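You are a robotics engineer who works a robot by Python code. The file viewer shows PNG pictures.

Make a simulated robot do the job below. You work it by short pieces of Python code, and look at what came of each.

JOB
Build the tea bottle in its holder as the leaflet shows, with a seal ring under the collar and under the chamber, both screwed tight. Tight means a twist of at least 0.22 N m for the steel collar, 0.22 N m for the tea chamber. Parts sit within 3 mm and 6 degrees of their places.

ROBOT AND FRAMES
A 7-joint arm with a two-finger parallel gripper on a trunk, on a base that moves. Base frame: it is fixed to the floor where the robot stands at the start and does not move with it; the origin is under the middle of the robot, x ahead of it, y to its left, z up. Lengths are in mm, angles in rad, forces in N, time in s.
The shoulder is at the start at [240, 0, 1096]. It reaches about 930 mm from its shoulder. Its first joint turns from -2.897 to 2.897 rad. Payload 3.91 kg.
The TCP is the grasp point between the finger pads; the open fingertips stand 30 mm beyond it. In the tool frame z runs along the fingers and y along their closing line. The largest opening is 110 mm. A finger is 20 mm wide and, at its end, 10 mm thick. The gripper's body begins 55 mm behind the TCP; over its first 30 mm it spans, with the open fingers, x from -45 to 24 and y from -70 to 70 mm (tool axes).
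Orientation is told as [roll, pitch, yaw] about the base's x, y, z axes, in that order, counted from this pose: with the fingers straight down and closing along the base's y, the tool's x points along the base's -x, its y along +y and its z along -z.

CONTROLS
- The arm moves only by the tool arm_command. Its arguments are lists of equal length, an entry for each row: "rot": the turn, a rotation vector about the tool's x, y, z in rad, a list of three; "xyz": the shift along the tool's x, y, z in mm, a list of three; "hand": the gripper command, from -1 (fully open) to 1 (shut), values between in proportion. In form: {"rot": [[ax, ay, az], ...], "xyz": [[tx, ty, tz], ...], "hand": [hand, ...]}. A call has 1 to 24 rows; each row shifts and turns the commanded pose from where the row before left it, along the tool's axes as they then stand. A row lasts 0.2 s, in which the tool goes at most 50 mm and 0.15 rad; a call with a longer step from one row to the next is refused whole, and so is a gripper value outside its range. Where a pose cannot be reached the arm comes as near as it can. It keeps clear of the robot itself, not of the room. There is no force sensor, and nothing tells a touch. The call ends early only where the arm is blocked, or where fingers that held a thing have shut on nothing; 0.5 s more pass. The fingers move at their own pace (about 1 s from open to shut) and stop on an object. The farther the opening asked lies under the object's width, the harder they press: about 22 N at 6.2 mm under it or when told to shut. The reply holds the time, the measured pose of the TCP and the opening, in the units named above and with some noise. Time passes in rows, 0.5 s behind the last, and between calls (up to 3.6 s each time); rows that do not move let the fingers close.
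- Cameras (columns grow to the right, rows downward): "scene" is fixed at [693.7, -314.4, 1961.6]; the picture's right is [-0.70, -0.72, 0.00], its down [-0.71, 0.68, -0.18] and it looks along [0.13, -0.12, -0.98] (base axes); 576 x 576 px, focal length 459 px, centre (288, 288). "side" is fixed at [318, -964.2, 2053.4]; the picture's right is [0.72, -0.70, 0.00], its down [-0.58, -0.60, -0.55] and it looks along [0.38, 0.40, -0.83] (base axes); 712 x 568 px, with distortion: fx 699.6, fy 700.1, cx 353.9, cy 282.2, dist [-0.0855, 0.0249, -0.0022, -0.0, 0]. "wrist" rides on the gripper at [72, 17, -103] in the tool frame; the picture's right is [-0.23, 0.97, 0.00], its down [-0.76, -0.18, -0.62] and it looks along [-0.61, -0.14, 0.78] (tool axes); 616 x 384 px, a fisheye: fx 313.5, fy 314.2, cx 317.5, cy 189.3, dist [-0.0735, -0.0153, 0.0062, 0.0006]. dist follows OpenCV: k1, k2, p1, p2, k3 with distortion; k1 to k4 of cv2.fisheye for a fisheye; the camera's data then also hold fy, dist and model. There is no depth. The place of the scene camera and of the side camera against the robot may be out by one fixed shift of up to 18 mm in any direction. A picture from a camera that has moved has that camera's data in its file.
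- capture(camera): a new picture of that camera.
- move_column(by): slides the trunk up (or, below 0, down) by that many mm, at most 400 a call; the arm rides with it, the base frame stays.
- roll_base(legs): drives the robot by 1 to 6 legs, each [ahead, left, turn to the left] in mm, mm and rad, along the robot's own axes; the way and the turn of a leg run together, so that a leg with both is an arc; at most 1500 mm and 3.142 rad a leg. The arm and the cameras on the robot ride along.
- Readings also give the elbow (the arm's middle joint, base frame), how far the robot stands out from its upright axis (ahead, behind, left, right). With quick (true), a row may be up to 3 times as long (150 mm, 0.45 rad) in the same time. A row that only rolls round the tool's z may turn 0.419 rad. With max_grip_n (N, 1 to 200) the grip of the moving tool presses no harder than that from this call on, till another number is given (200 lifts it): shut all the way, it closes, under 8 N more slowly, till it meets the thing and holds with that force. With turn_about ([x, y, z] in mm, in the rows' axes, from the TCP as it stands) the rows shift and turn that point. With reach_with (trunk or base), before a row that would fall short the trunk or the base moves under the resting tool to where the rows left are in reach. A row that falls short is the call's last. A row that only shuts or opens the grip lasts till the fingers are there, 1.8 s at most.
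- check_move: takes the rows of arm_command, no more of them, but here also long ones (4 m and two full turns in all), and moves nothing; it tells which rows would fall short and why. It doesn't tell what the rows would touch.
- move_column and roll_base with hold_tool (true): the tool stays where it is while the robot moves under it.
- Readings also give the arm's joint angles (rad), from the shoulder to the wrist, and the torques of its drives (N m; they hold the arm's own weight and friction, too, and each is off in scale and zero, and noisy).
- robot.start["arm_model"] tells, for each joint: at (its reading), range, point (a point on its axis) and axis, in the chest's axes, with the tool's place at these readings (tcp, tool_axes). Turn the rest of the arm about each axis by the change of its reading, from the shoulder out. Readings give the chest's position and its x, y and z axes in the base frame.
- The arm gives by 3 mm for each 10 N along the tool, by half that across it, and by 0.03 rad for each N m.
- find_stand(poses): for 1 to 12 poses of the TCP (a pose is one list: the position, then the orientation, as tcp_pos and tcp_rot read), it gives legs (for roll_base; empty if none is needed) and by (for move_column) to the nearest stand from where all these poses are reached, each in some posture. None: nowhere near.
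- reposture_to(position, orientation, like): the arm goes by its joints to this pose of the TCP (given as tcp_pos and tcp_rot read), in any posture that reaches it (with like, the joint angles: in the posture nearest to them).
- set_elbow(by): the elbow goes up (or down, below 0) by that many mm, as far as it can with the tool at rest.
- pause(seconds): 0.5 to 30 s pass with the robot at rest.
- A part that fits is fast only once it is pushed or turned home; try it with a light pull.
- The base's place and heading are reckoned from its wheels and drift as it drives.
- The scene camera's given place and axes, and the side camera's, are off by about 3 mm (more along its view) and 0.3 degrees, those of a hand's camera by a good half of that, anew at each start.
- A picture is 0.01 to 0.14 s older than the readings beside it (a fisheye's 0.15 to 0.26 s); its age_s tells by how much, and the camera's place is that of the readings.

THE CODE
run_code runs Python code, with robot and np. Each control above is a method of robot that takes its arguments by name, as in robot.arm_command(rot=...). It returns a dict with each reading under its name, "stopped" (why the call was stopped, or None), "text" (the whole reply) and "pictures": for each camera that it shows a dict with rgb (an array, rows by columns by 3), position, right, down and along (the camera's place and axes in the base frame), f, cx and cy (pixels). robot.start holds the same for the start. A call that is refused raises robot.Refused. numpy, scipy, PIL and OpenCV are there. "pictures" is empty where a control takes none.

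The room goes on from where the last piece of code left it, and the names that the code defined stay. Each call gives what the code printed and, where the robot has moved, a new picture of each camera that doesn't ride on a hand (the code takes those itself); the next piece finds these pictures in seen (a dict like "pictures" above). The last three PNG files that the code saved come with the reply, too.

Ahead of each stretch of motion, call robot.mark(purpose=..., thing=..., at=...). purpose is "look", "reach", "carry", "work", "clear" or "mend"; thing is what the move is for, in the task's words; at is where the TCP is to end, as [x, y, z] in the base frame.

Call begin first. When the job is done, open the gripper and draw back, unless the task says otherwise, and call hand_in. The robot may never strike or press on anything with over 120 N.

Request:
begin()

```text
The code runs in /workdir/runs/start0.
time: 0.0
tcp_pos: [533.1, -157.2, 1158.6]
tcp_rot: [-0.001, -0.001, 0.001]
grip_width: 109.7
joint angles: [-0.6, 1.829, 0.93, 2.077, 0.997, 1.962, 1.463]
joint torques: [0.54, 14.05, -5.87, -0.32, -0.1, -0.17, -0.14]
elbow: [539.7, 170.7, 1207.7]
trunk travel left (down, up): [-611.0, 71.0]
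robot x, y, heading: [-1.7, 1.2, -0.001]
stands out: [617.0, 340.0, 340.0, 340.0]
chest position: [139.9, -0.3, 1096.8]
chest axes: [[1.0, 0.0, 0.0], [0.0, 1.0, 0.0], [0.0, 0.0, 1.0]]
at 0 s; pictures: scene, side
```

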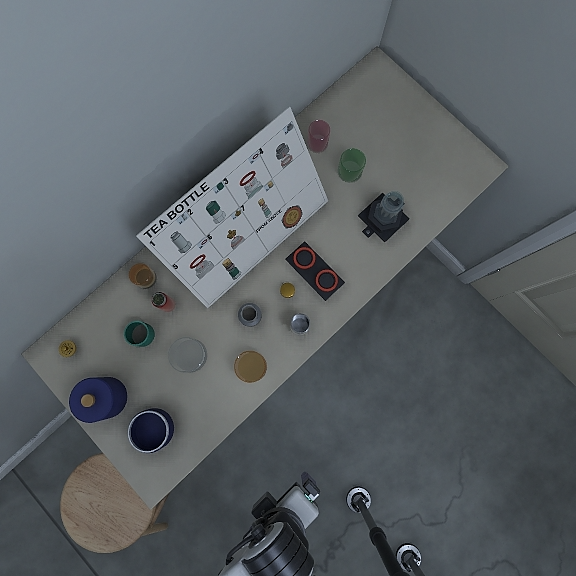

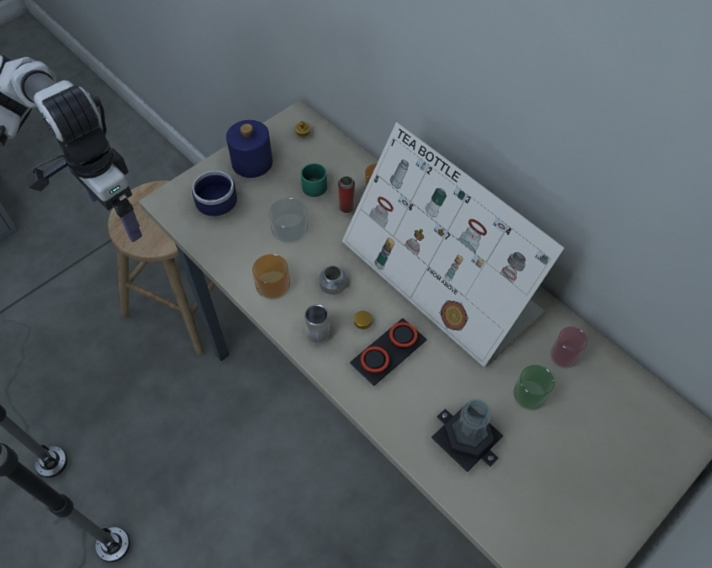

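```python
import cv2, json
from PIL import Image
print({k:(v if k not in('pictures',) else list(v)) for k,v in robot.start.items()})
P=robot.start['pictures']
for k,p in P.items(): print(k,{a:b for a,b in p.items() if a!='rgb'})
def crop(im,box,s,name):
    x0,y0,x1,y1=box
    c=im[y0:y1,x0:x1]
    c=cv2.resize(c,None,fx=s,fy=s,interpolation=cv2.INTER_CUBIC)
    Image.fromarray(c).save(name)
crop(P['scene']['rgb'],(130,100,340,310),5,'a.png')
crop(P['side']['rgb'],(335,115,575,370),4.5,'b.png')
w=robot.capture(camera='wrist')
print({a:b for a,b in w['pictures']['wrist'].items() if a!='rgb'})
Image.fromarray(w['pictures']['wrist']['rgb']).save('c.png')
```

```text
{'stopped': None, 'text': 'time: 0.0\ntcp_pos: [533.1, -157.2, 1158.6]\ntcp_rot: [-0.001, -0.001, 0.001]\ngrip_width: 109.7\njoint angles: [-0.6, 1.829, 0.93, 2.077, 0.997, 1.962, 1.463]\njoint torques: [0.54, 14.05, -5.87, -0.32, -0.1, -0.17, -0.14]\nelbow: [539.7, 170.7, 1207.7]\ntrunk travel left (down, up): [-611.0, 71.0]\nrobot x, y, heading: [-1.7, 1.2, -0.001]\nstands out: [617.0, 340.0, 340.0, 340.0]\nchest position: [139.9, -0.3, 1096.8]\nchest axes: [[1.0, 0.0, 0.0], [0.0, 1.0, 0.0], [0.0, 0.0, 1.0]]', 'time': 0.0, 'tcp_pos': [533.1, -157.2, 1158.6], 'tcp_rot': [-0.001, -0.001, 0.001], 'grip_width': 109.7, 'joint angles': [-0.6, 1.829, 0.93, 2.077, 0.997, 1.962, 1.463], 'joint torques': [0.54, 14.05, -5.87, -0.32, -0.1, -0.17, -0.14], 'elbow': [539.7, 170.7, 1207.7], 'trunk travel left (down, up)': [-611.0, 71.0], 'robot x, y, heading': [-1.7, 1.2, -0.001], 'stands out': [617.0, 340.0, 340.0, 340.0], 'chest position': [139.9, -0.3, 1096.8], 'chest axes': [[1.0, 0.0, 0.0], [0.0, 1.0, 0.0], [0.0, 0.0, 1.0]], 'pictures': ['scene', 'wrist', 'side'], 'arm_model': {'at': [-0.60039, 1.82841, 0.93078, 2.07747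, 0.99571, 1.96227, 1.46241], 'range': [[-2.86234, 2.86234], [-1.15192, 2.16421], [-2.56563, 2.56563], [0.03491, 2.56563], [-2.86234, 2.86234], [-2.00713, 2.00713], [-3.00197, 3.00197]], 'point': [[100.0, 0.0, 100.0], [100.0, 0.0, 0.0], [186.2, 59.0, 27.5], [398.8, 170.3, 112.1], [417.4, 68.5, 173.8], [392.8, -156.5, 267.1], [392.8, -156.4, 197.1]], 'axis': [[0.0, 0.0, -1.0], [0.565, -0.8251, 0.0], [0.7979, 0.5464, 0.2547], [0.506, -0.3773, -0.7757], [-0.1006, -0.919, 0.3813], [0.9941, -0.1088, 0.0002], [0.0003, 0.0002, -1.0]], 'slides': [False, False, False, False, False, False, False], 'tcp': [392.8, -156.4, 62.1], 'tool_axes': [[-1.0, 0.0006, -0.0003], [0.0006, 1.0, 0.0002], [0.0003, 0.0002, -1.0]]}}
scene {'position': array([ 693.7, -314.4, 1961.6]), 'right': array([-0.6959, -0.7182,  0.    ]), 'down': array([-0.7066,  0.6846, -0.1789]), 'along': array([ 0.1285, -0.1245, -0.9839]), 'f': 459.0, 'cx': 288.0, 'cy': 288.0, 'age_s': 0.093}
wrist {'position': array([ 460. , -139.7, 1261.4]), 'right': array([0.2281, 0.9736, 0.0014]), 'down': array([ 0.7609, -0.1792,  0.6237]), 'along': array([ 0.6074, -0.1412, -0.7817]), 'f': 313.5, 'cx': 317.5, 'cy': 189.3, 'fy': 314.2, 'dist': array([-0.0735, -0.0153,  0.0062,  0.0006]), 'model': 'fisheye', 'age_s': 0.175}
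side {'position': array([ 318. , -964.2, 2053.4]), 'right': array([ 0.7178, -0.6963,  0.    ]), 'down': array([-0.5808, -0.5988, -0.5515]), 'along': array([ 0.384 ,  0.3959, -0.8342]), 'f': 699.6, 'cx': 353.9, 'cy': 282.2, 'fy': 700.1, 'dist': array([-0.0855,  0.0249, -0.0022, -0.    ,  0.    ]), 'model': 'radial', 'age_s': 0.04}
{'position': array([ 460. , -139.7, 1261.4]), 'right': array([0.2281, 0.9736, 0.0014]), 'down': array([ 0.7609, -0.1792,  0.6237]), 'along': array([ 0.6074, -0.1412, -0.7817]), 'f': 313.5, 'cx': 317.5, 'cy': 189.3, 'fy': 314.2, 'dist': array([-0.0735, -0.0153,  0.0062,  0.0006]), 'model': 'fisheye', 'age_s': 0.175}
at 0 s; pictures: a.png, b.png, c.png
```

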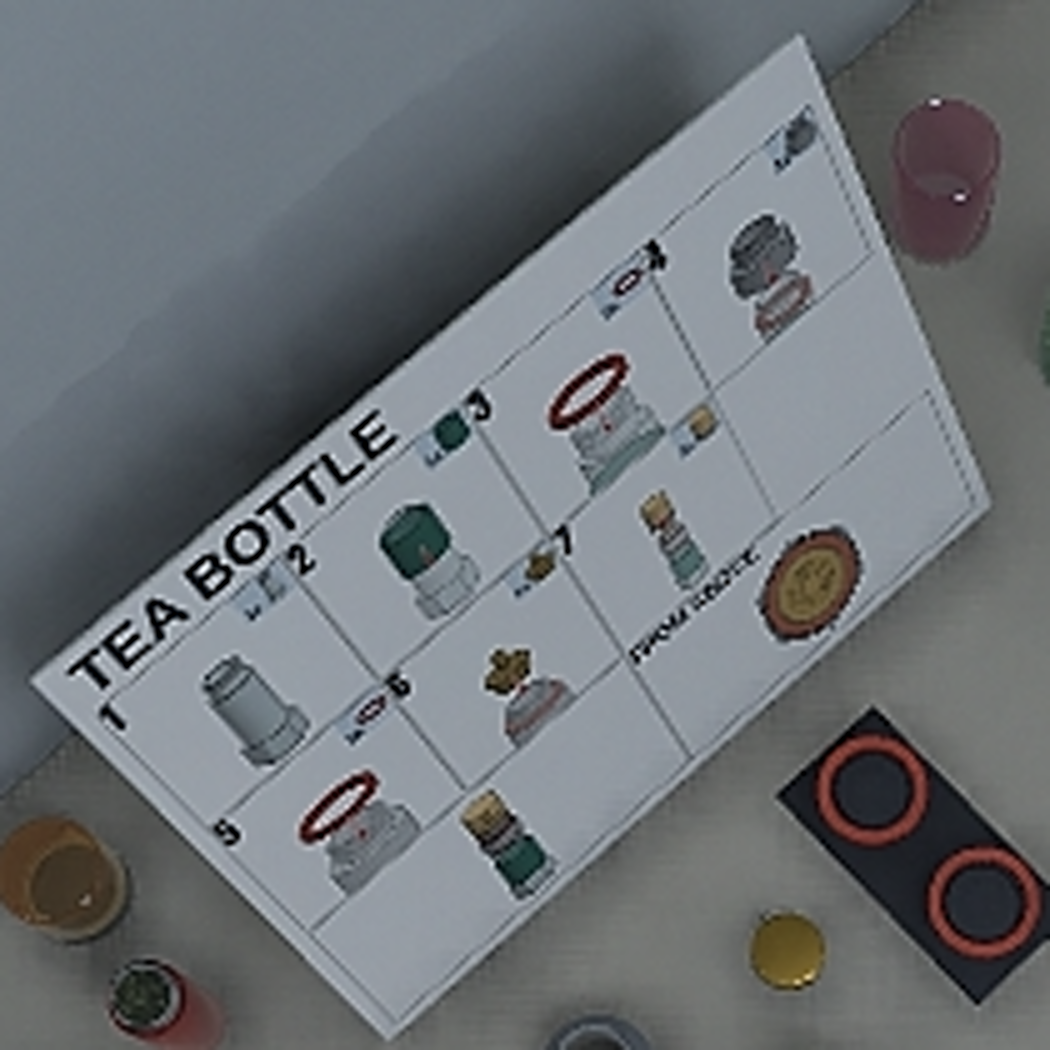

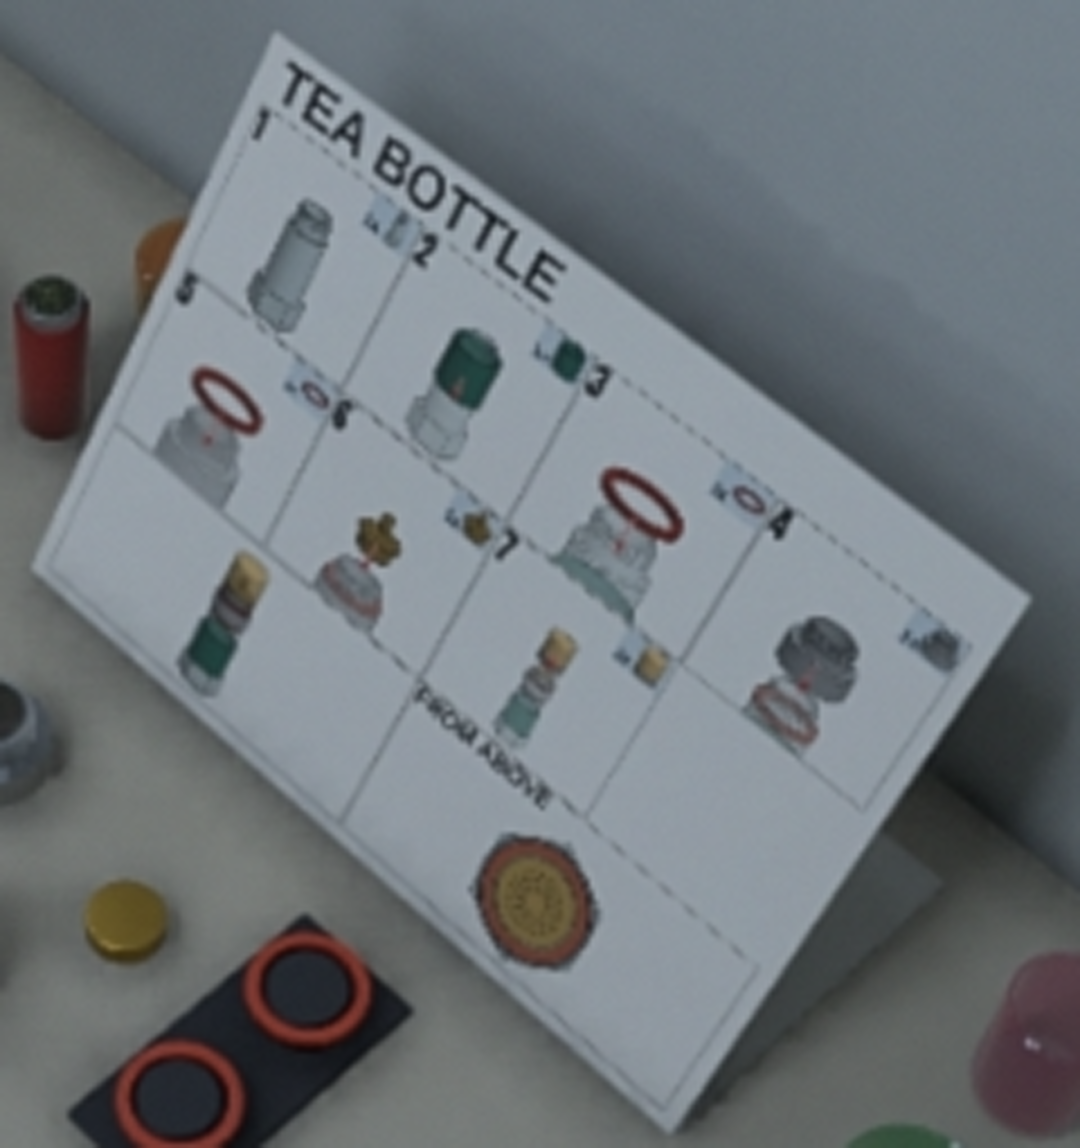

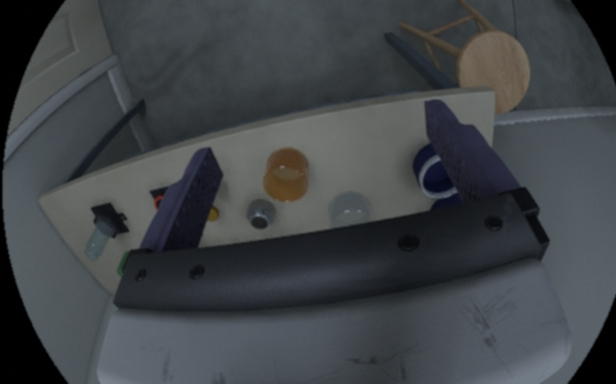

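```python
def avg(cam,n=8):
    ims=[]
    for i in range(n):
        p=robot.capture(camera=cam)['pictures'][cam]
        ims.append(p['rgb'].astype(np.float32))
    p=dict(p); p['rgb']=np.clip(np.mean(ims,0),0,255).astype(np.uint8); p['fl']=np.mean(ims,0)
    return p
SC=avg('scene',10); SD=avg('side',10)
def crop(im,box,s,name=None,gain=1.0,grid=0):
    x0,y0,x1,y1=box
    c=np.clip(im[y0:y1,x0:x1].astype(np.float32)*gain,0,255)
    c=np.clip(cv2.resize(c,None,fx=s,fy=s,interpolation=cv2.INTER_CUBIC),0,255).astype(np.uint8)
    if grid:
        for x in range((x0+grid-1)//grid*grid,x1,grid):
            X=int((x-x0+0.5)*s); cv2.line(c,(X,0),(X,8),(255,255,0),1); cv2.putText(c,str(x),(X-12,20),0,0.4,(255,255,0),1)
        for y in range((y0+grid-1)//grid*grid,y1,grid):
            Y=int((y-y0+0.5)*s); cv2.line(c,(0,Y),(8,Y),(255,255,0),1); cv2.putText(c,str(y),(10,Y+4),0,0.4,(255,255,0),1)
    if name: Image.fromarray(c).save(name)
    return c
crop(SC['fl'],(40,240,360,470),4,'a.png',1.5,20)
crop(SD['fl'],(180,105,440,395),4,'b.png',1.5,20)
crop(SD['fl'],(410,310,610,490),6,'c.png',1.5,20)
```

```text
at 0 s; pictures: a.png, b.png, c.png
```

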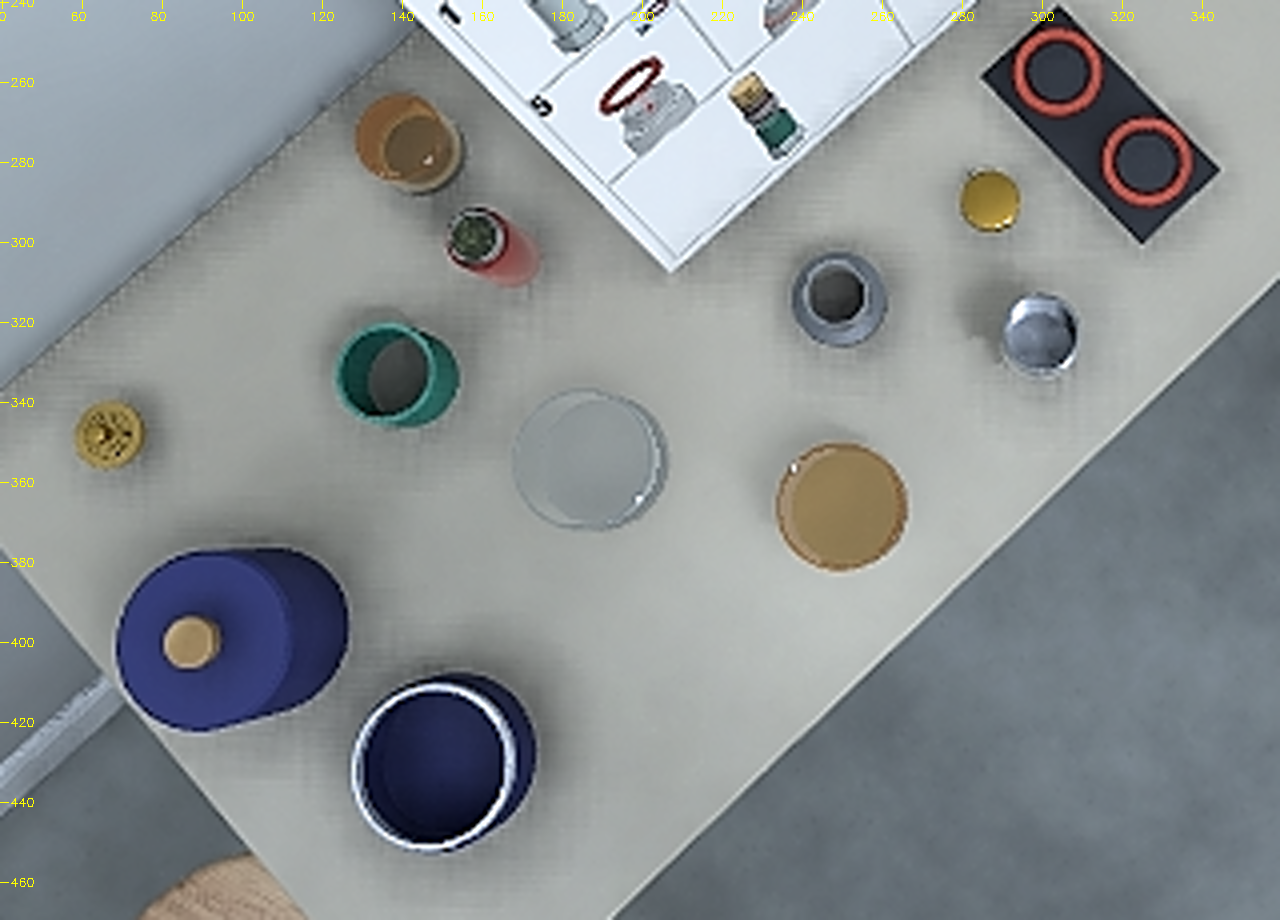

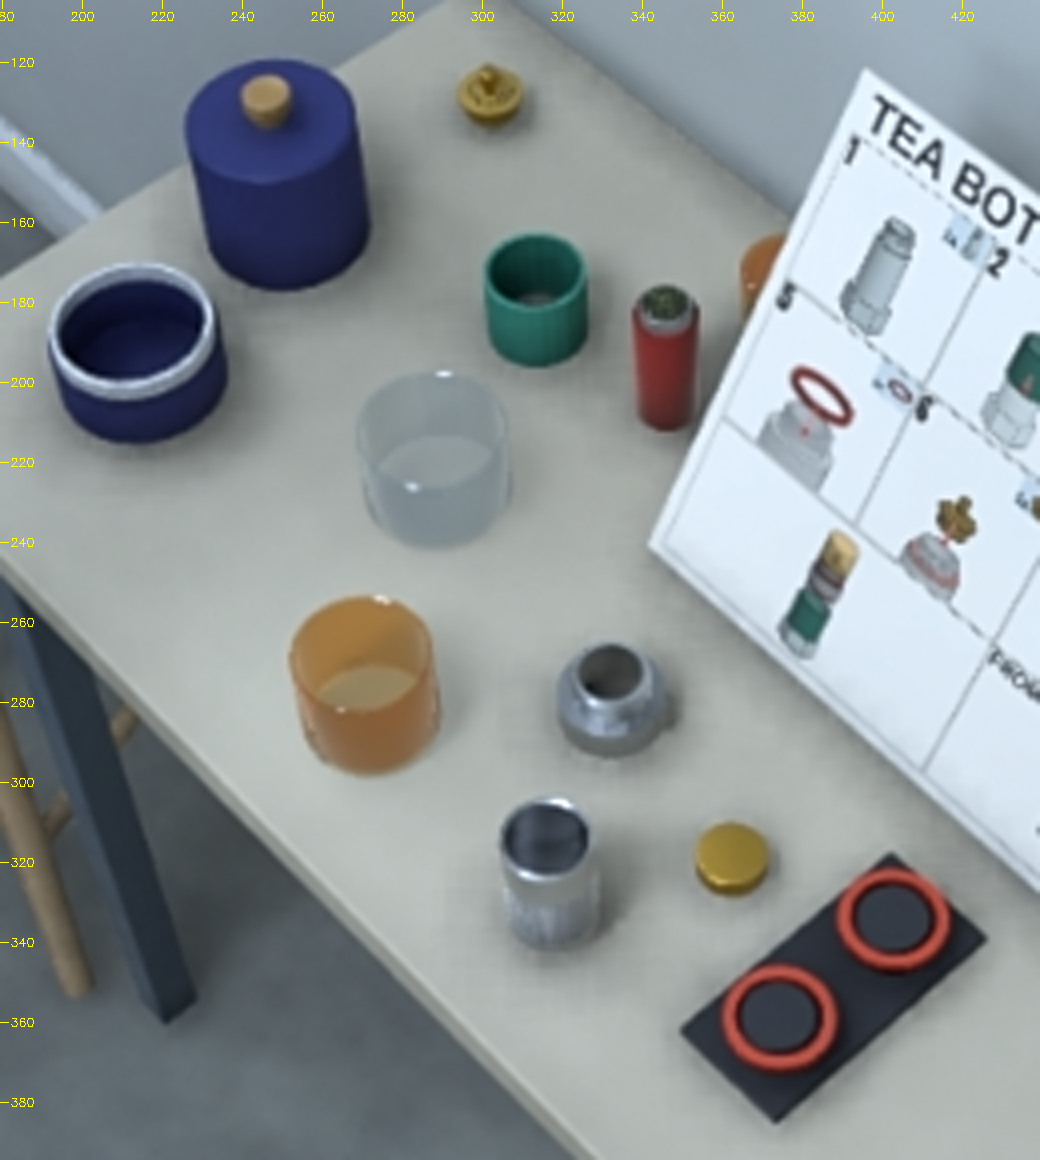

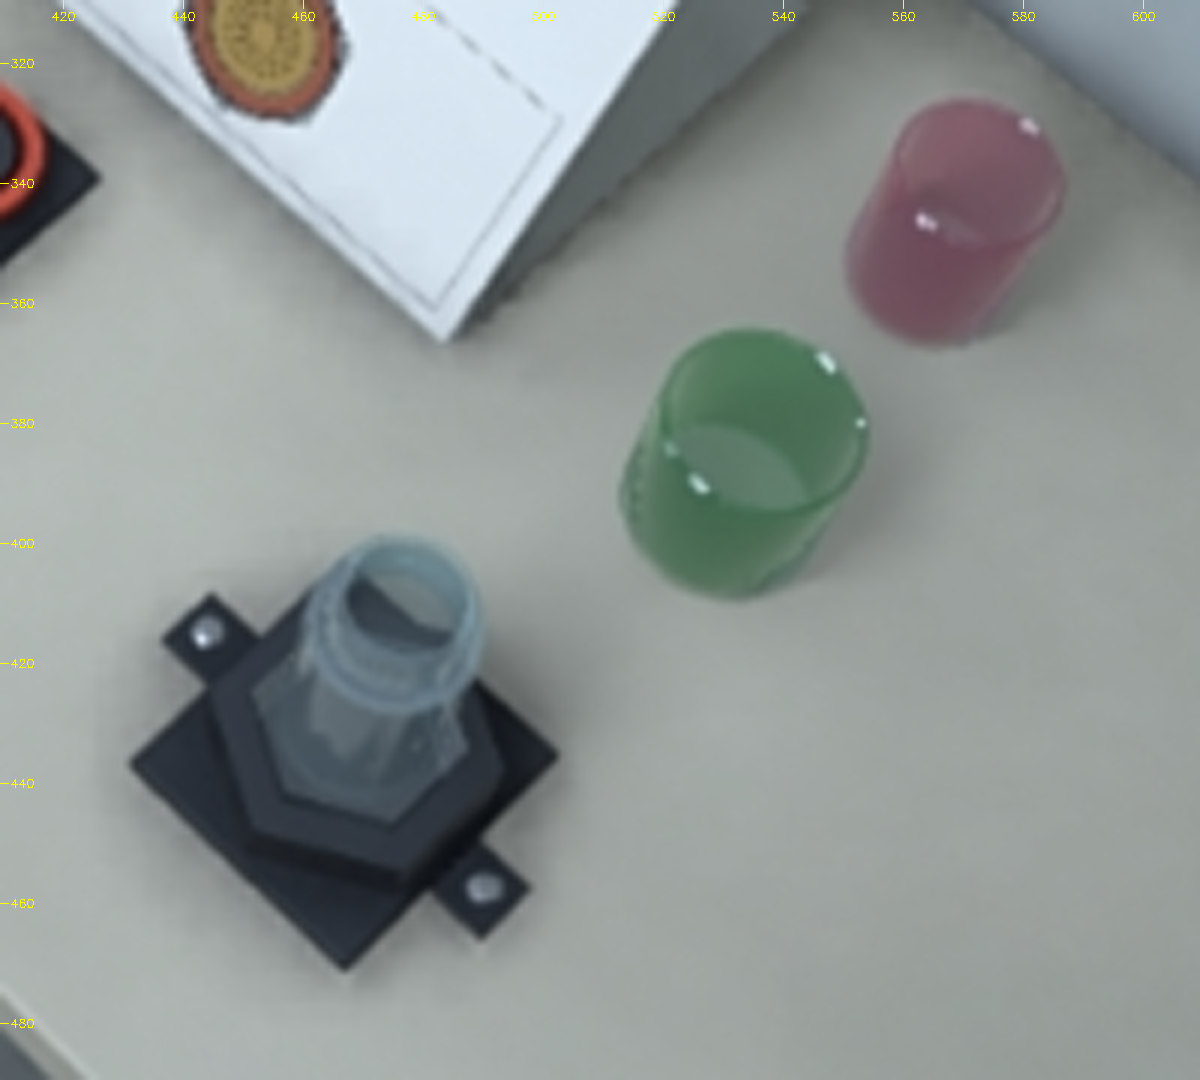

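```python
def Rcam(p): return np.array([p['right'],p['down'],p['along']],float)
def Kmat(p): return np.array([[p['f'],0,p['cx']],[0,p.get('fy',p['f']),p['cy']],[0,0,1.]])
def proj(p,X):
    X=np.atleast_2d(np.array(X,float))
    c=(X-np.array(p['position']))@Rcam(p).T
    m=p.get('model')
    if m=='fisheye':
        r=np.hypot(c[:,0],c[:,1]); th=np.arctan2(r,c[:,2]); k=p['dist']
        td=th*(1+k[0]*th**2+k[1]*th**4+k[2]*th**6+k[3]*th**8)
        x=c[:,0]/np.maximum(r,1e-9)*td; y=c[:,1]/np.maximum(r,1e-9)*td
    else:
        x=c[:,0]/c[:,2]; y=c[:,1]/c[:,2]
        if m=='radial':
            k1,k2,p1,p2,k3=p['dist']; r2=x*x+y*y; f=1+k1*r2+k2*r2**2+k3*r2**3
            x,y=x*f+2*p1*x*y+p2*(r2+2*x*x), y*f+p1*(r2+2*y*y)+2*p2*x*y
    return np.c_[p['f']*x+p['cx'],p.get('fy',p['f'])*y+p['cy']]
def ray(p,uv):
    uv=np.array(uv,float).reshape(-1,1,2); m=p.get('model')
    if m=='fisheye': n=cv2.fisheye.undistortPoints(uv,Kmat(p),np.array(p['dist'],float)).reshape(-1,2)
    elif m=='radial': n=cv2.undistortPoints(uv,Kmat(p),np.array(p['dist'],float)).reshape(-1,2)
    else: n=(uv.reshape(-1,2)-[p['cx'],p['cy']])/p['f']
    d=np.c_[n,np.ones(len(n))]@Rcam(p)
    return d/np.linalg.norm(d,axis=1,keepdims=True)
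def onz(p,uv,z):
    d=ray(p,uv); o=np.array(p['position'],float)
    return o+d*((z-o[2])/d[:,2])[:,None]
def tri(*obs):
    A=np.zeros((3,3));b=np.zeros(3)
    for p,uv in obs:
        d=ray(p,uv)[0];M=np.eye(3)-np.outer(d,d);A+=M;b+=M@p['position']
    X=np.linalg.solve(A,b)
    return X.round(1),[ (proj(p,X)[0]-uv).round(1) for p,uv in obs]
def cp(box,s,X,Y): return (box[0]+(X+0.5)/s-0.5, box[1]+(Y+0.5)/s-0.5)
a=lambda X,Y:cp((40,240),4,X,Y); b=lambda X,Y:cp((180,105),4,X,Y)
pts={'ringA':(a(1058,72),b(893,918)),'ringB':(a(1147,161),b(779,1016)),
'tray1':(a(982,76),b(891,853)),'tray2':(a(1143,243),b(681,1029)),'tray3':(a(1219,169),b(776,1121)),'tray4':(a(1057,4),b(986,937)),
'collar top':(a(836,295),b(611,671)),'sleeve top':(a(384,371),b(536,271)),'strainer':(a(110,434),b(490,92)),'knob':(a(101,434),b(489,72)),
'redtop':(a(474,238),b(665,302)),'goldcap':(a(990,200),b(731,854)),'steelcup top':(a(1041,331),b(545,837)),'orange top':(a(839,506),b(361,654)),
'clear top':(a(584,459),b(432,430)),'leaf bl':(a(671,270),b(650,545)),'blueknob':(a(190,642),b(266,93))}
for k,(u,v) in pts.items(): print(k,tri((SC,u),(SD,v)))
L_sc=[(136,236),(289.7,106.6),(328,200.5),(207.5,307)]
L_sd=[(396,122),(563.7,247.5),(483.3,366.3),(342.2,241)]
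for u,v in zip(L_sc,L_sd): print('leaf',tri((SC,u),(SD,v)))
print('table corner',tri((SC,(23,353)),(SD,(300,100))),tri((SC,(152,509)),(SD,(140,201))))
dst=np.float32([[0,0],[1400,0],[1400,1000],[0,1000]])
for p,L,n in((SC,L_sc,'a.png'),(SD,L_sd,'b.png')):
    H=cv2.getPerspectiveTransform(np.float32(L),dst)
    o=cv2.warpPerspective(p['fl'],H,(1400,1000),flags=cv2.INTER_CUBIC)
    Image.fromarray(np.clip(o*1.5,0,255).astype(np.uint8)).save(n)
crop(SC['fl'],(345,175,425,255),12,'c.png',1.7,10)
```

```text
ringA (array([ 867.9, -541. ,  827.3]), [array([0.2, 0.7]), array([ 0.9, -0.4])])
ringB (array([ 787.6, -540.6,  828.5]), [array([0.2, 0.8]), array([ 1. , -0.4])])
tray1 (array([ 902.9, -507.5,  809.4]), [array([0.2, 0.7]), array([ 0.9, -0.4])])
tray2 (array([ 753.9, -505.3,  810.3]), [array([0.1, 0.5]), array([ 0.7, -0.2])])
tray3 (array([ 753.3, -573.6,  809.7]), [array([0.2, 0.8]), array([ 1.1, -0.4])])
tray4 (array([ 902.8, -575.5,  809.1]), [array([0.3, 1.1]), array([ 1.3, -0.5])])
collar top (array([ 860.3, -342. ,  844.6]), [array([0.1, 0.4]), array([ 0.5, -0.2])])
sleeve top (array([1014.5, -114.8,  855. ]), [array([0.1, 0.4]), array([ 0.4, -0.2])])
strainer (array([1111.4,   36.7,  824.7]), [array([0.1, 0.3]), array([ 0.3, -0.1])])
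knob (array([1108.6,   34. ,  844.8]), [array([-0., -0.]), array([-0., -0.])])
redtop (array([1024.7, -211.5,  898.1]), [array([0.1, 0.3]), array([ 0.3, -0.2])])
goldcap (array([ 839.9, -453.7,  817.2]), [array([0.2, 0.7]), array([ 0.9, -0.3])])
steelcup top (array([ 753.6, -412.3,  885. ]), [array([0.3, 1. ]), array([ 1.2, -0.4])])
orange top (array([ 764.5, -257.2,  868.7]), [array([0.1, 0.6]), array([ 0.6, -0.2])])
clear top (array([ 890.2, -167.5,  863.7]), [array([0.1, 0.4]), array([ 0.4, -0.1])])
leaf bl (array([ 948.9, -278.6,  811.5]), [array([0.2, 0.6]), array([ 0.7, -0.3])])
blueknob (array([956.9,  47.5, 921. ]), [array([0. , 0.2]), array([ 0.2, -0.1])])
leaf (array([1099.3, -280.8, 1068.9]), [array([0.2, 0.5]), array([ 0.5, -0.3])])
leaf (array([1088. , -702. , 1069.4]), [array([0.2, 0.8]), array([ 0.8, -0.5])])
leaf (array([ 936.7, -697.5,  812.1]), [array([0.2, 0.9]), array([ 1.1, -0.5])])
leaf (array([ 948.8, -279. ,  811.5]), [array([0.2, 0.7]), array([ 0.7, -0.3])])
table corner (array([1183.4,  127.2,  811.1]), [array([0.1, 0.3]), array([ 0.3, -0.1])]) (array([688.7, 133.9, 812.1]), [array([-0. , -0.6]), array([-0.5, -0. ])])
at 0 s; pictures: a.png, b.png, c.png
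```

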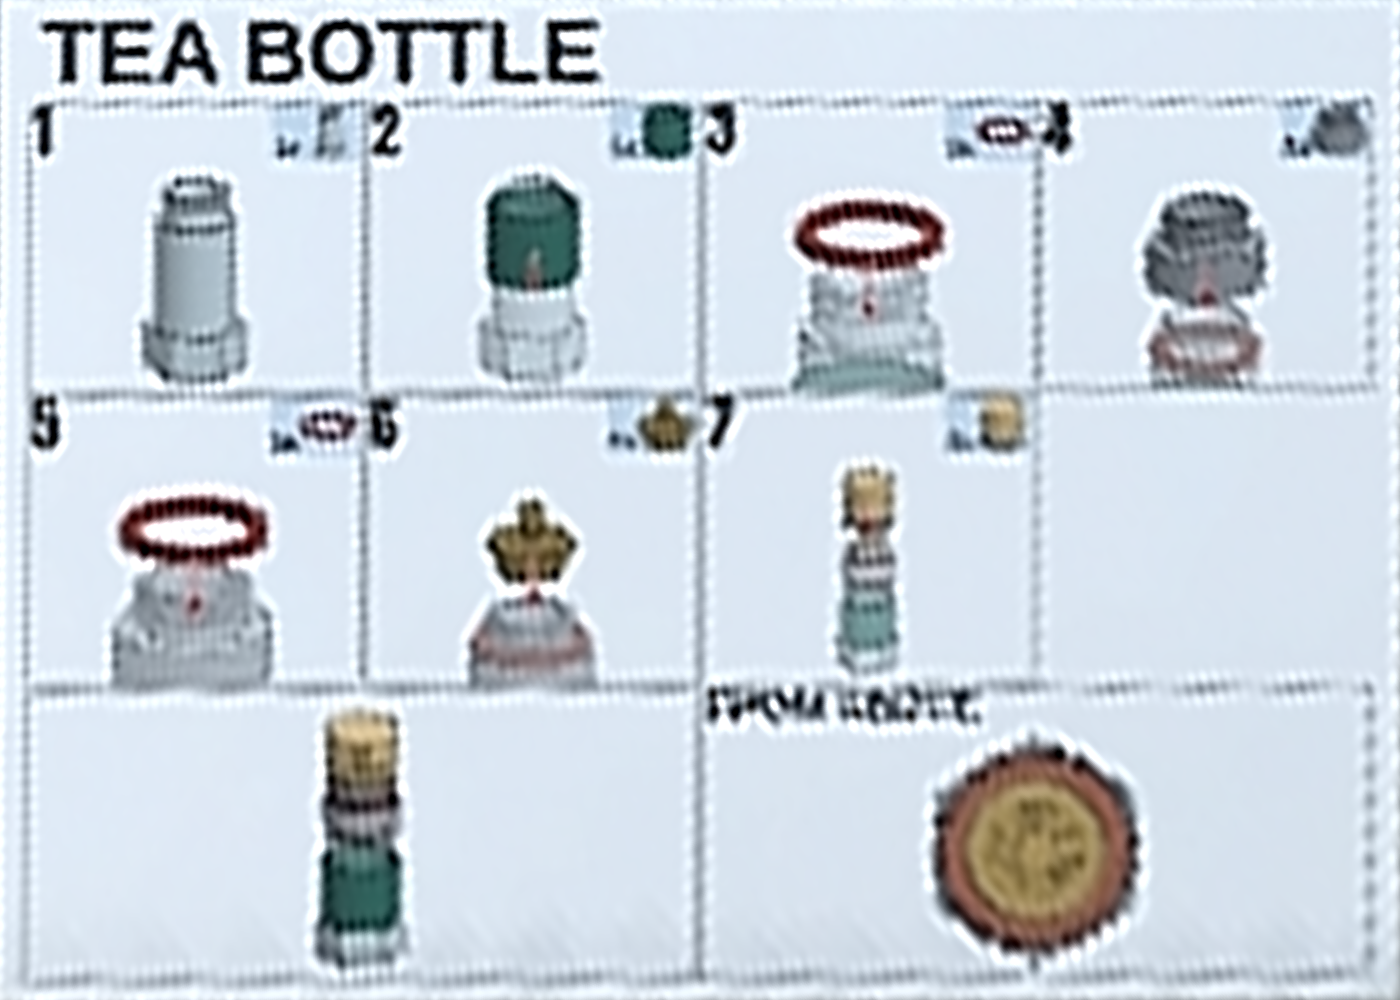

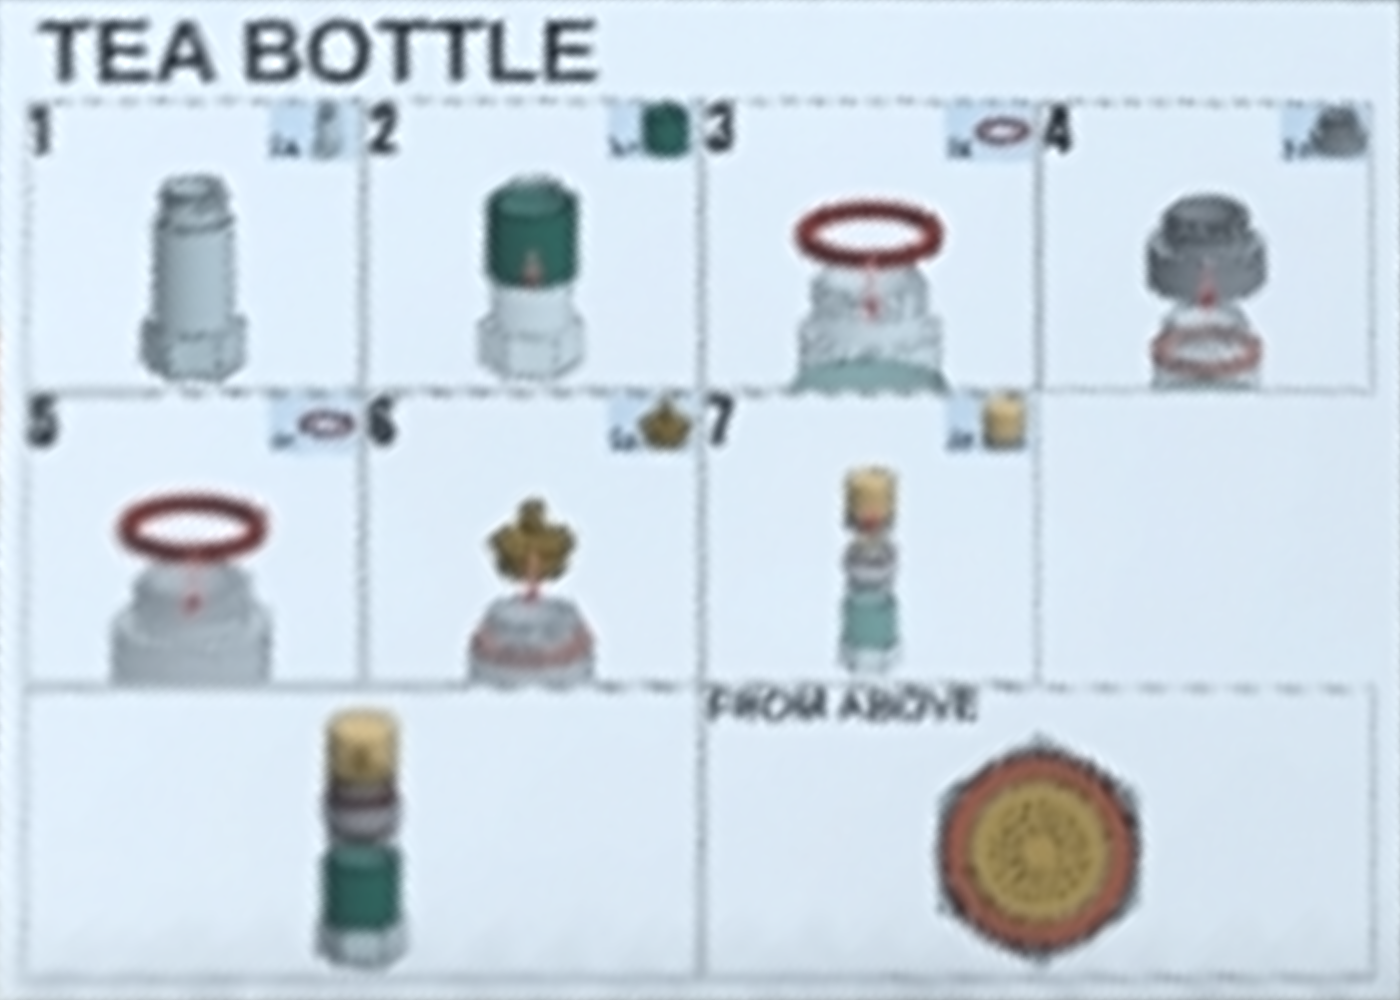

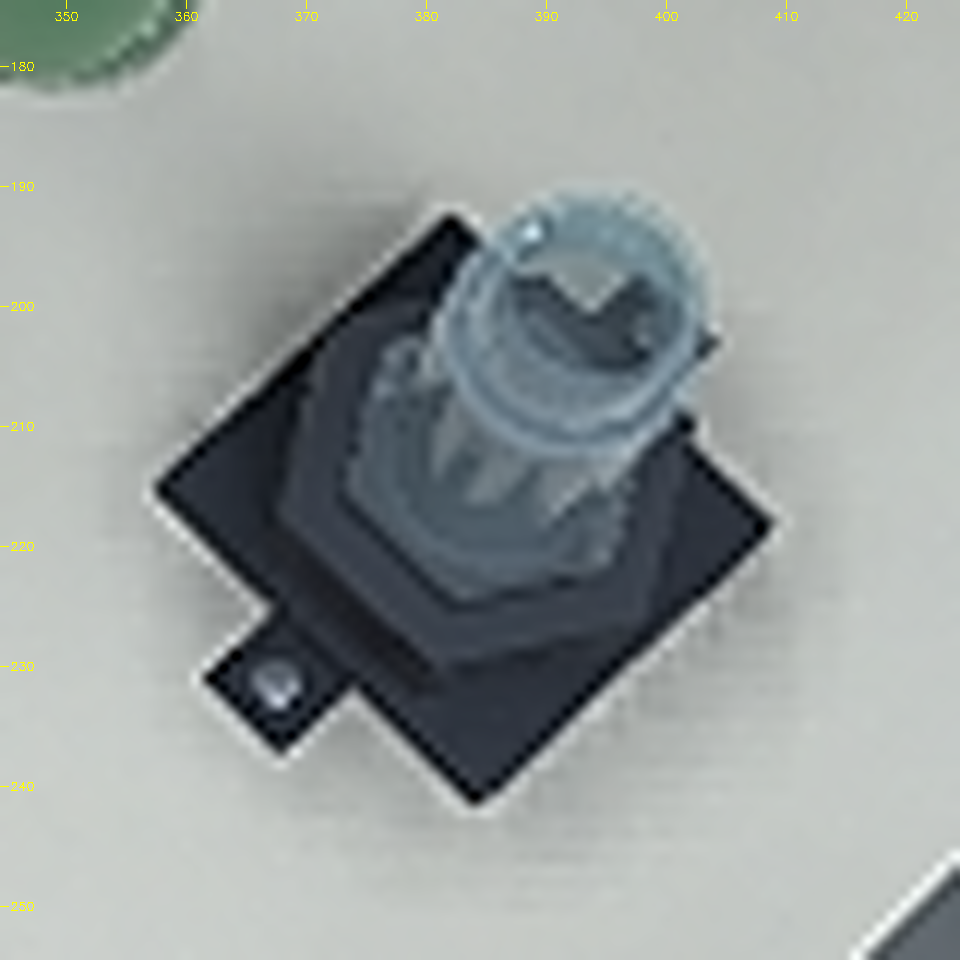

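```python
c1=crop(SC['fl'],(120,255,180,315),12,None,1.7,10)
c2=crop(SD['fl'],(330,150,390,210),12,None,1.7,10)
Image.fromarray(np.hstack([c1,c2])).save('a.png')
c1=crop(SC['fl'],(228,294,272,338),16,None,1.7,10)
c2=crop(SD['fl'],(310,256,354,300),16,None,1.7,10)
Image.fromarray(np.hstack([c1,c2])).save('b.png')
c1=crop(SC['fl'],(280,235,350,305),10,None,2.2,10)
c2=crop(SD['fl'],(345,315,430,385),10,None,2.2,10)
Image.fromarray(np.hstack([c1,c2])).save('c.png')
print(onz(SC,a(421,152),810),onz(SC,a(400,137),870))
c=lambda X,Y:cp((345,175),12,X,Y); d=lambda X,Y:cp((410,310),6,X,Y)
print('bottle top',tri((SC,c(596,282)),(SD,d(408,595))))
print('plate',tri((SC,c(476,806)),(SD,d(130,763))),tri((SC,c(775,522)),(SD,d(345,970))),tri((SC,c(277,684)),(SD,d(208,632))))
print('table',onz(SC,[(23,353),(152,509),(509,167),(379,46)],810))
print('floor stuff',onz(SC,[(358,498),(409,557)],0),onz(SD,[(51,461),(112,543)],0), tri((SC,(107,503)),(SD,(150,222))))
print('wall',onz(SC,[(0,475),(62,420),(430,245),(465,278),(576,390)],0))
```

```text
[[1118.5224421  -215.70728819  810.        ]] [[1112.31159526 -217.78466801  870.        ]]
bottle top (array([ 805.3, -770.9,  938.3]), [array([0.3, 1.3]), array([ 1.6, -0.7])])
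plate (array([ 755.9, -724. ,  808.2]), [array([0.2, 0.9]), array([ 1.2, -0.5])]) (array([ 753.9, -815.8,  810.7]), [array([0.3, 1.3]), array([ 1.8, -0.7])]) (array([ 805. , -712. ,  810.5]), [array([0.2, 0.9]), array([ 1.1, -0.4])])
table [[ 1184.59571897   127.2994987    810.        ]
 [  687.75684954   135.37810529   810.        ]
 [  668.7542091  -1114.44026363   810.        ]
 [ 1163.71849517 -1127.15769505   810.        ]]
floor stuff [[ 139.85113769 -168.6511436     0.        ]
 [-151.40558709 -156.95792875    0.        ]] [[ 137.96322831  184.53736133    0.        ]
 [ 137.4722792  -151.25699126    0.        ]] (array([789.2, 382.2, 422.1]), [array([0.4, 3.3]), array([ 3.3, -0.3])])
wall [[ 1.20836561e+03  8.08684469e+02  0.00000000e+00]
 [ 1.20134349e+03  4.92715241e+02  2.27373675e-13]
 [ 6.51930914e+02 -1.14765051e+03  0.00000000e+00]
 [ 4.44578892e+02 -1.14781369e+03  2.27373675e-13]
 [-1.97682227e+02 -1.12498579e+03  0.00000000e+00]]
at 0 s; pictures: a.png, b.png, c.png
```

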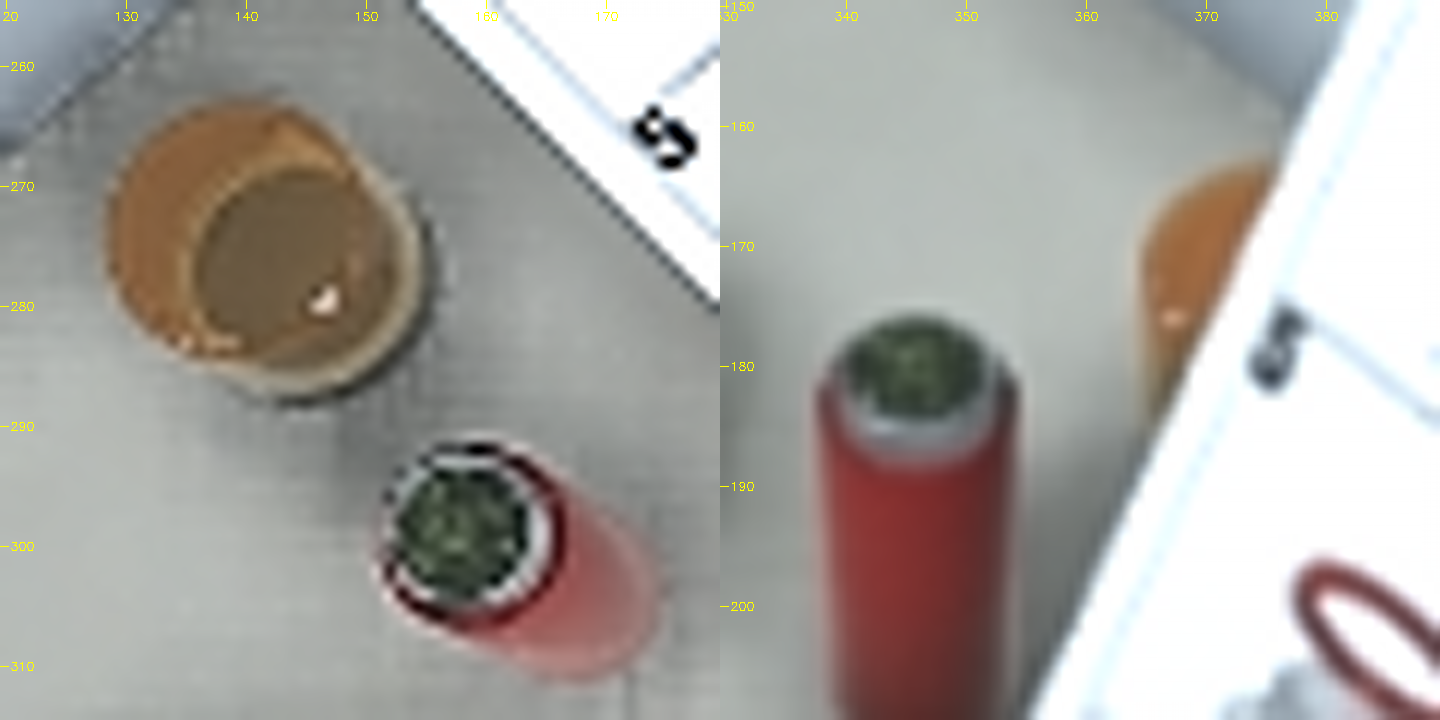

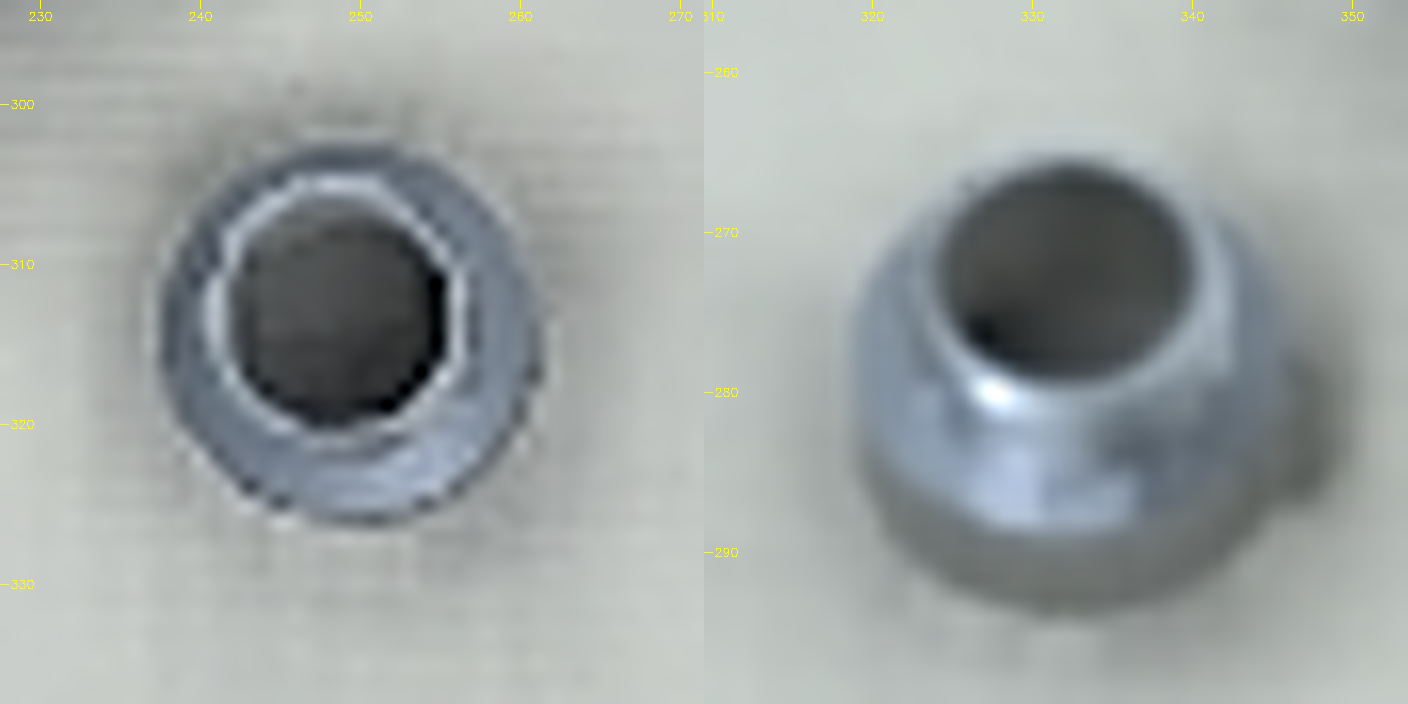

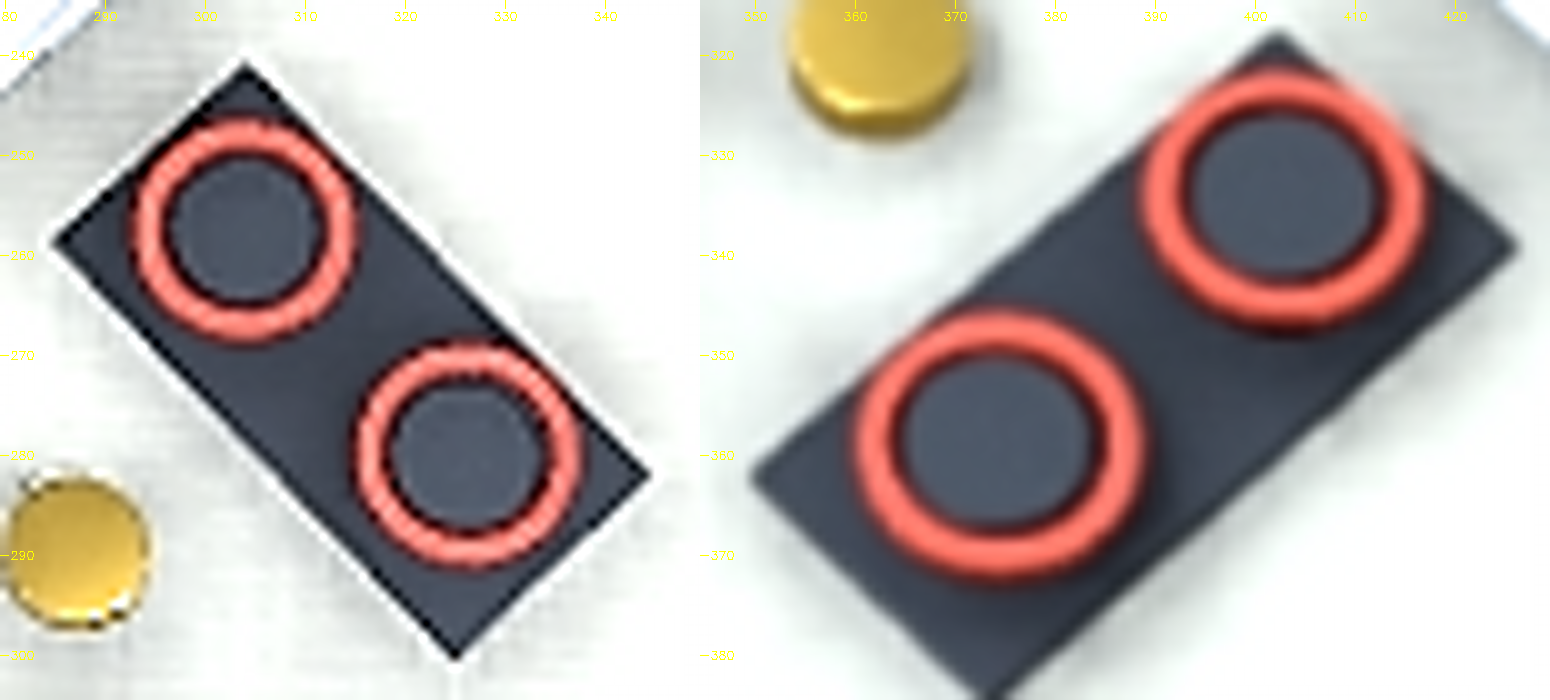

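```python
rs=[robot.capture(camera='wrist') for i in range(20)]
for k in ['tcp_pos','tcp_rot','grip_width','joint angles','joint torques','robot x, y, heading','chest position']:
    v=np.array([r[k] for r in rs]); print(k,v.mean(0).round(4),v.std(0).round(4))
print(rs[0]['text'])
print([r['pictures']['wrist']['position'] for r in rs[:4]])
pi=np.pi
poses=[[1014,-115,860,0,0,0],[805,-771,1050,0,0,0],[805,-771,890,0,0,0],[788,-541,850,0,0,0],[860,-342,845,0,0,0],[1110,35,862,0,0,0],[1110,35,1000,0,0,0],[1115,-216,870,0,0,-pi/2],[1115,-216,1000,0,0,-pi/2]]
print(robot.find_stand(poses=poses)['text'])
c1=crop(SC['fl'],(200,456,340,576),6,None,1.7,10)
c2=crop(SD['fl'],(0,40,160,250),4,None,1.7,10)
Image.fromarray(c1).save('a.png');Image.fromarray(c2).save('b.png')
W0=avg('wrist',6)
crop(W0['fl'],(0,0,616,384),2.2,'c.png',1.7,50)
```

```text
Traceback (most recent call last):
  File "code5", line 4, in <module>
    v=np.array([r[k] for r in rs]); print(k,v.mean(0).round(4),v.std(0).round(4))
                ~^^^
KeyError: 'tcp_pos'
at 0 s; pictures: none, as the robot has not moved
```

```python
print({k:v for k,v in rs[0].items() if k!='pictures'})
for k in ['position','right','along']:
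    v=np.array([r['pictures']['wrist'][k] for r in rs]); print(k,v.mean(0).round(4),v.std(0).round(4))
pi=np.pi
poses=[[1014,-115,860,0,0,0],[805,-771,1050,0,0,0],[805,-771,890,0,0,0],[788,-541,850,0,0,0],[860,-342,845,0,0,0],[1110,35,862,0,0,0],[1110,35,1000,0,0,0],[1115,-216,870,0,0,-pi/2],[1115,-216,1000,0,0,-pi/2]]
print(robot.find_stand(poses=poses)['text'])
c1=crop(SC['fl'],(200,456,340,576),6,None,1.7,10)
c2=crop(SD['fl'],(0,40,160,250),4,None,1.7,10)
Image.fromarray(c1).save('a.png');Image.fromarray(c2).save('b.png')
W0=avg('wrist',6)
crop(W0['fl'],(0,0,616,384),2.2,'c.png',1.7,50)
```

```text
{'stopped': None, 'text': 'taken', 'taken': ''}
position [ 460.  -139.7 1261.4] [0. 0. 0.]
right [0.2281 0.9736 0.0014] [0. 0. 0.]
along [ 0.6074 -0.1412 -0.7817] [0. 0. 0.]
legs: [[375.0, -225.0, 0.0]]
by: 0.0
at 0 s; pictures: scene, side, a.png, b.png, c.png
```

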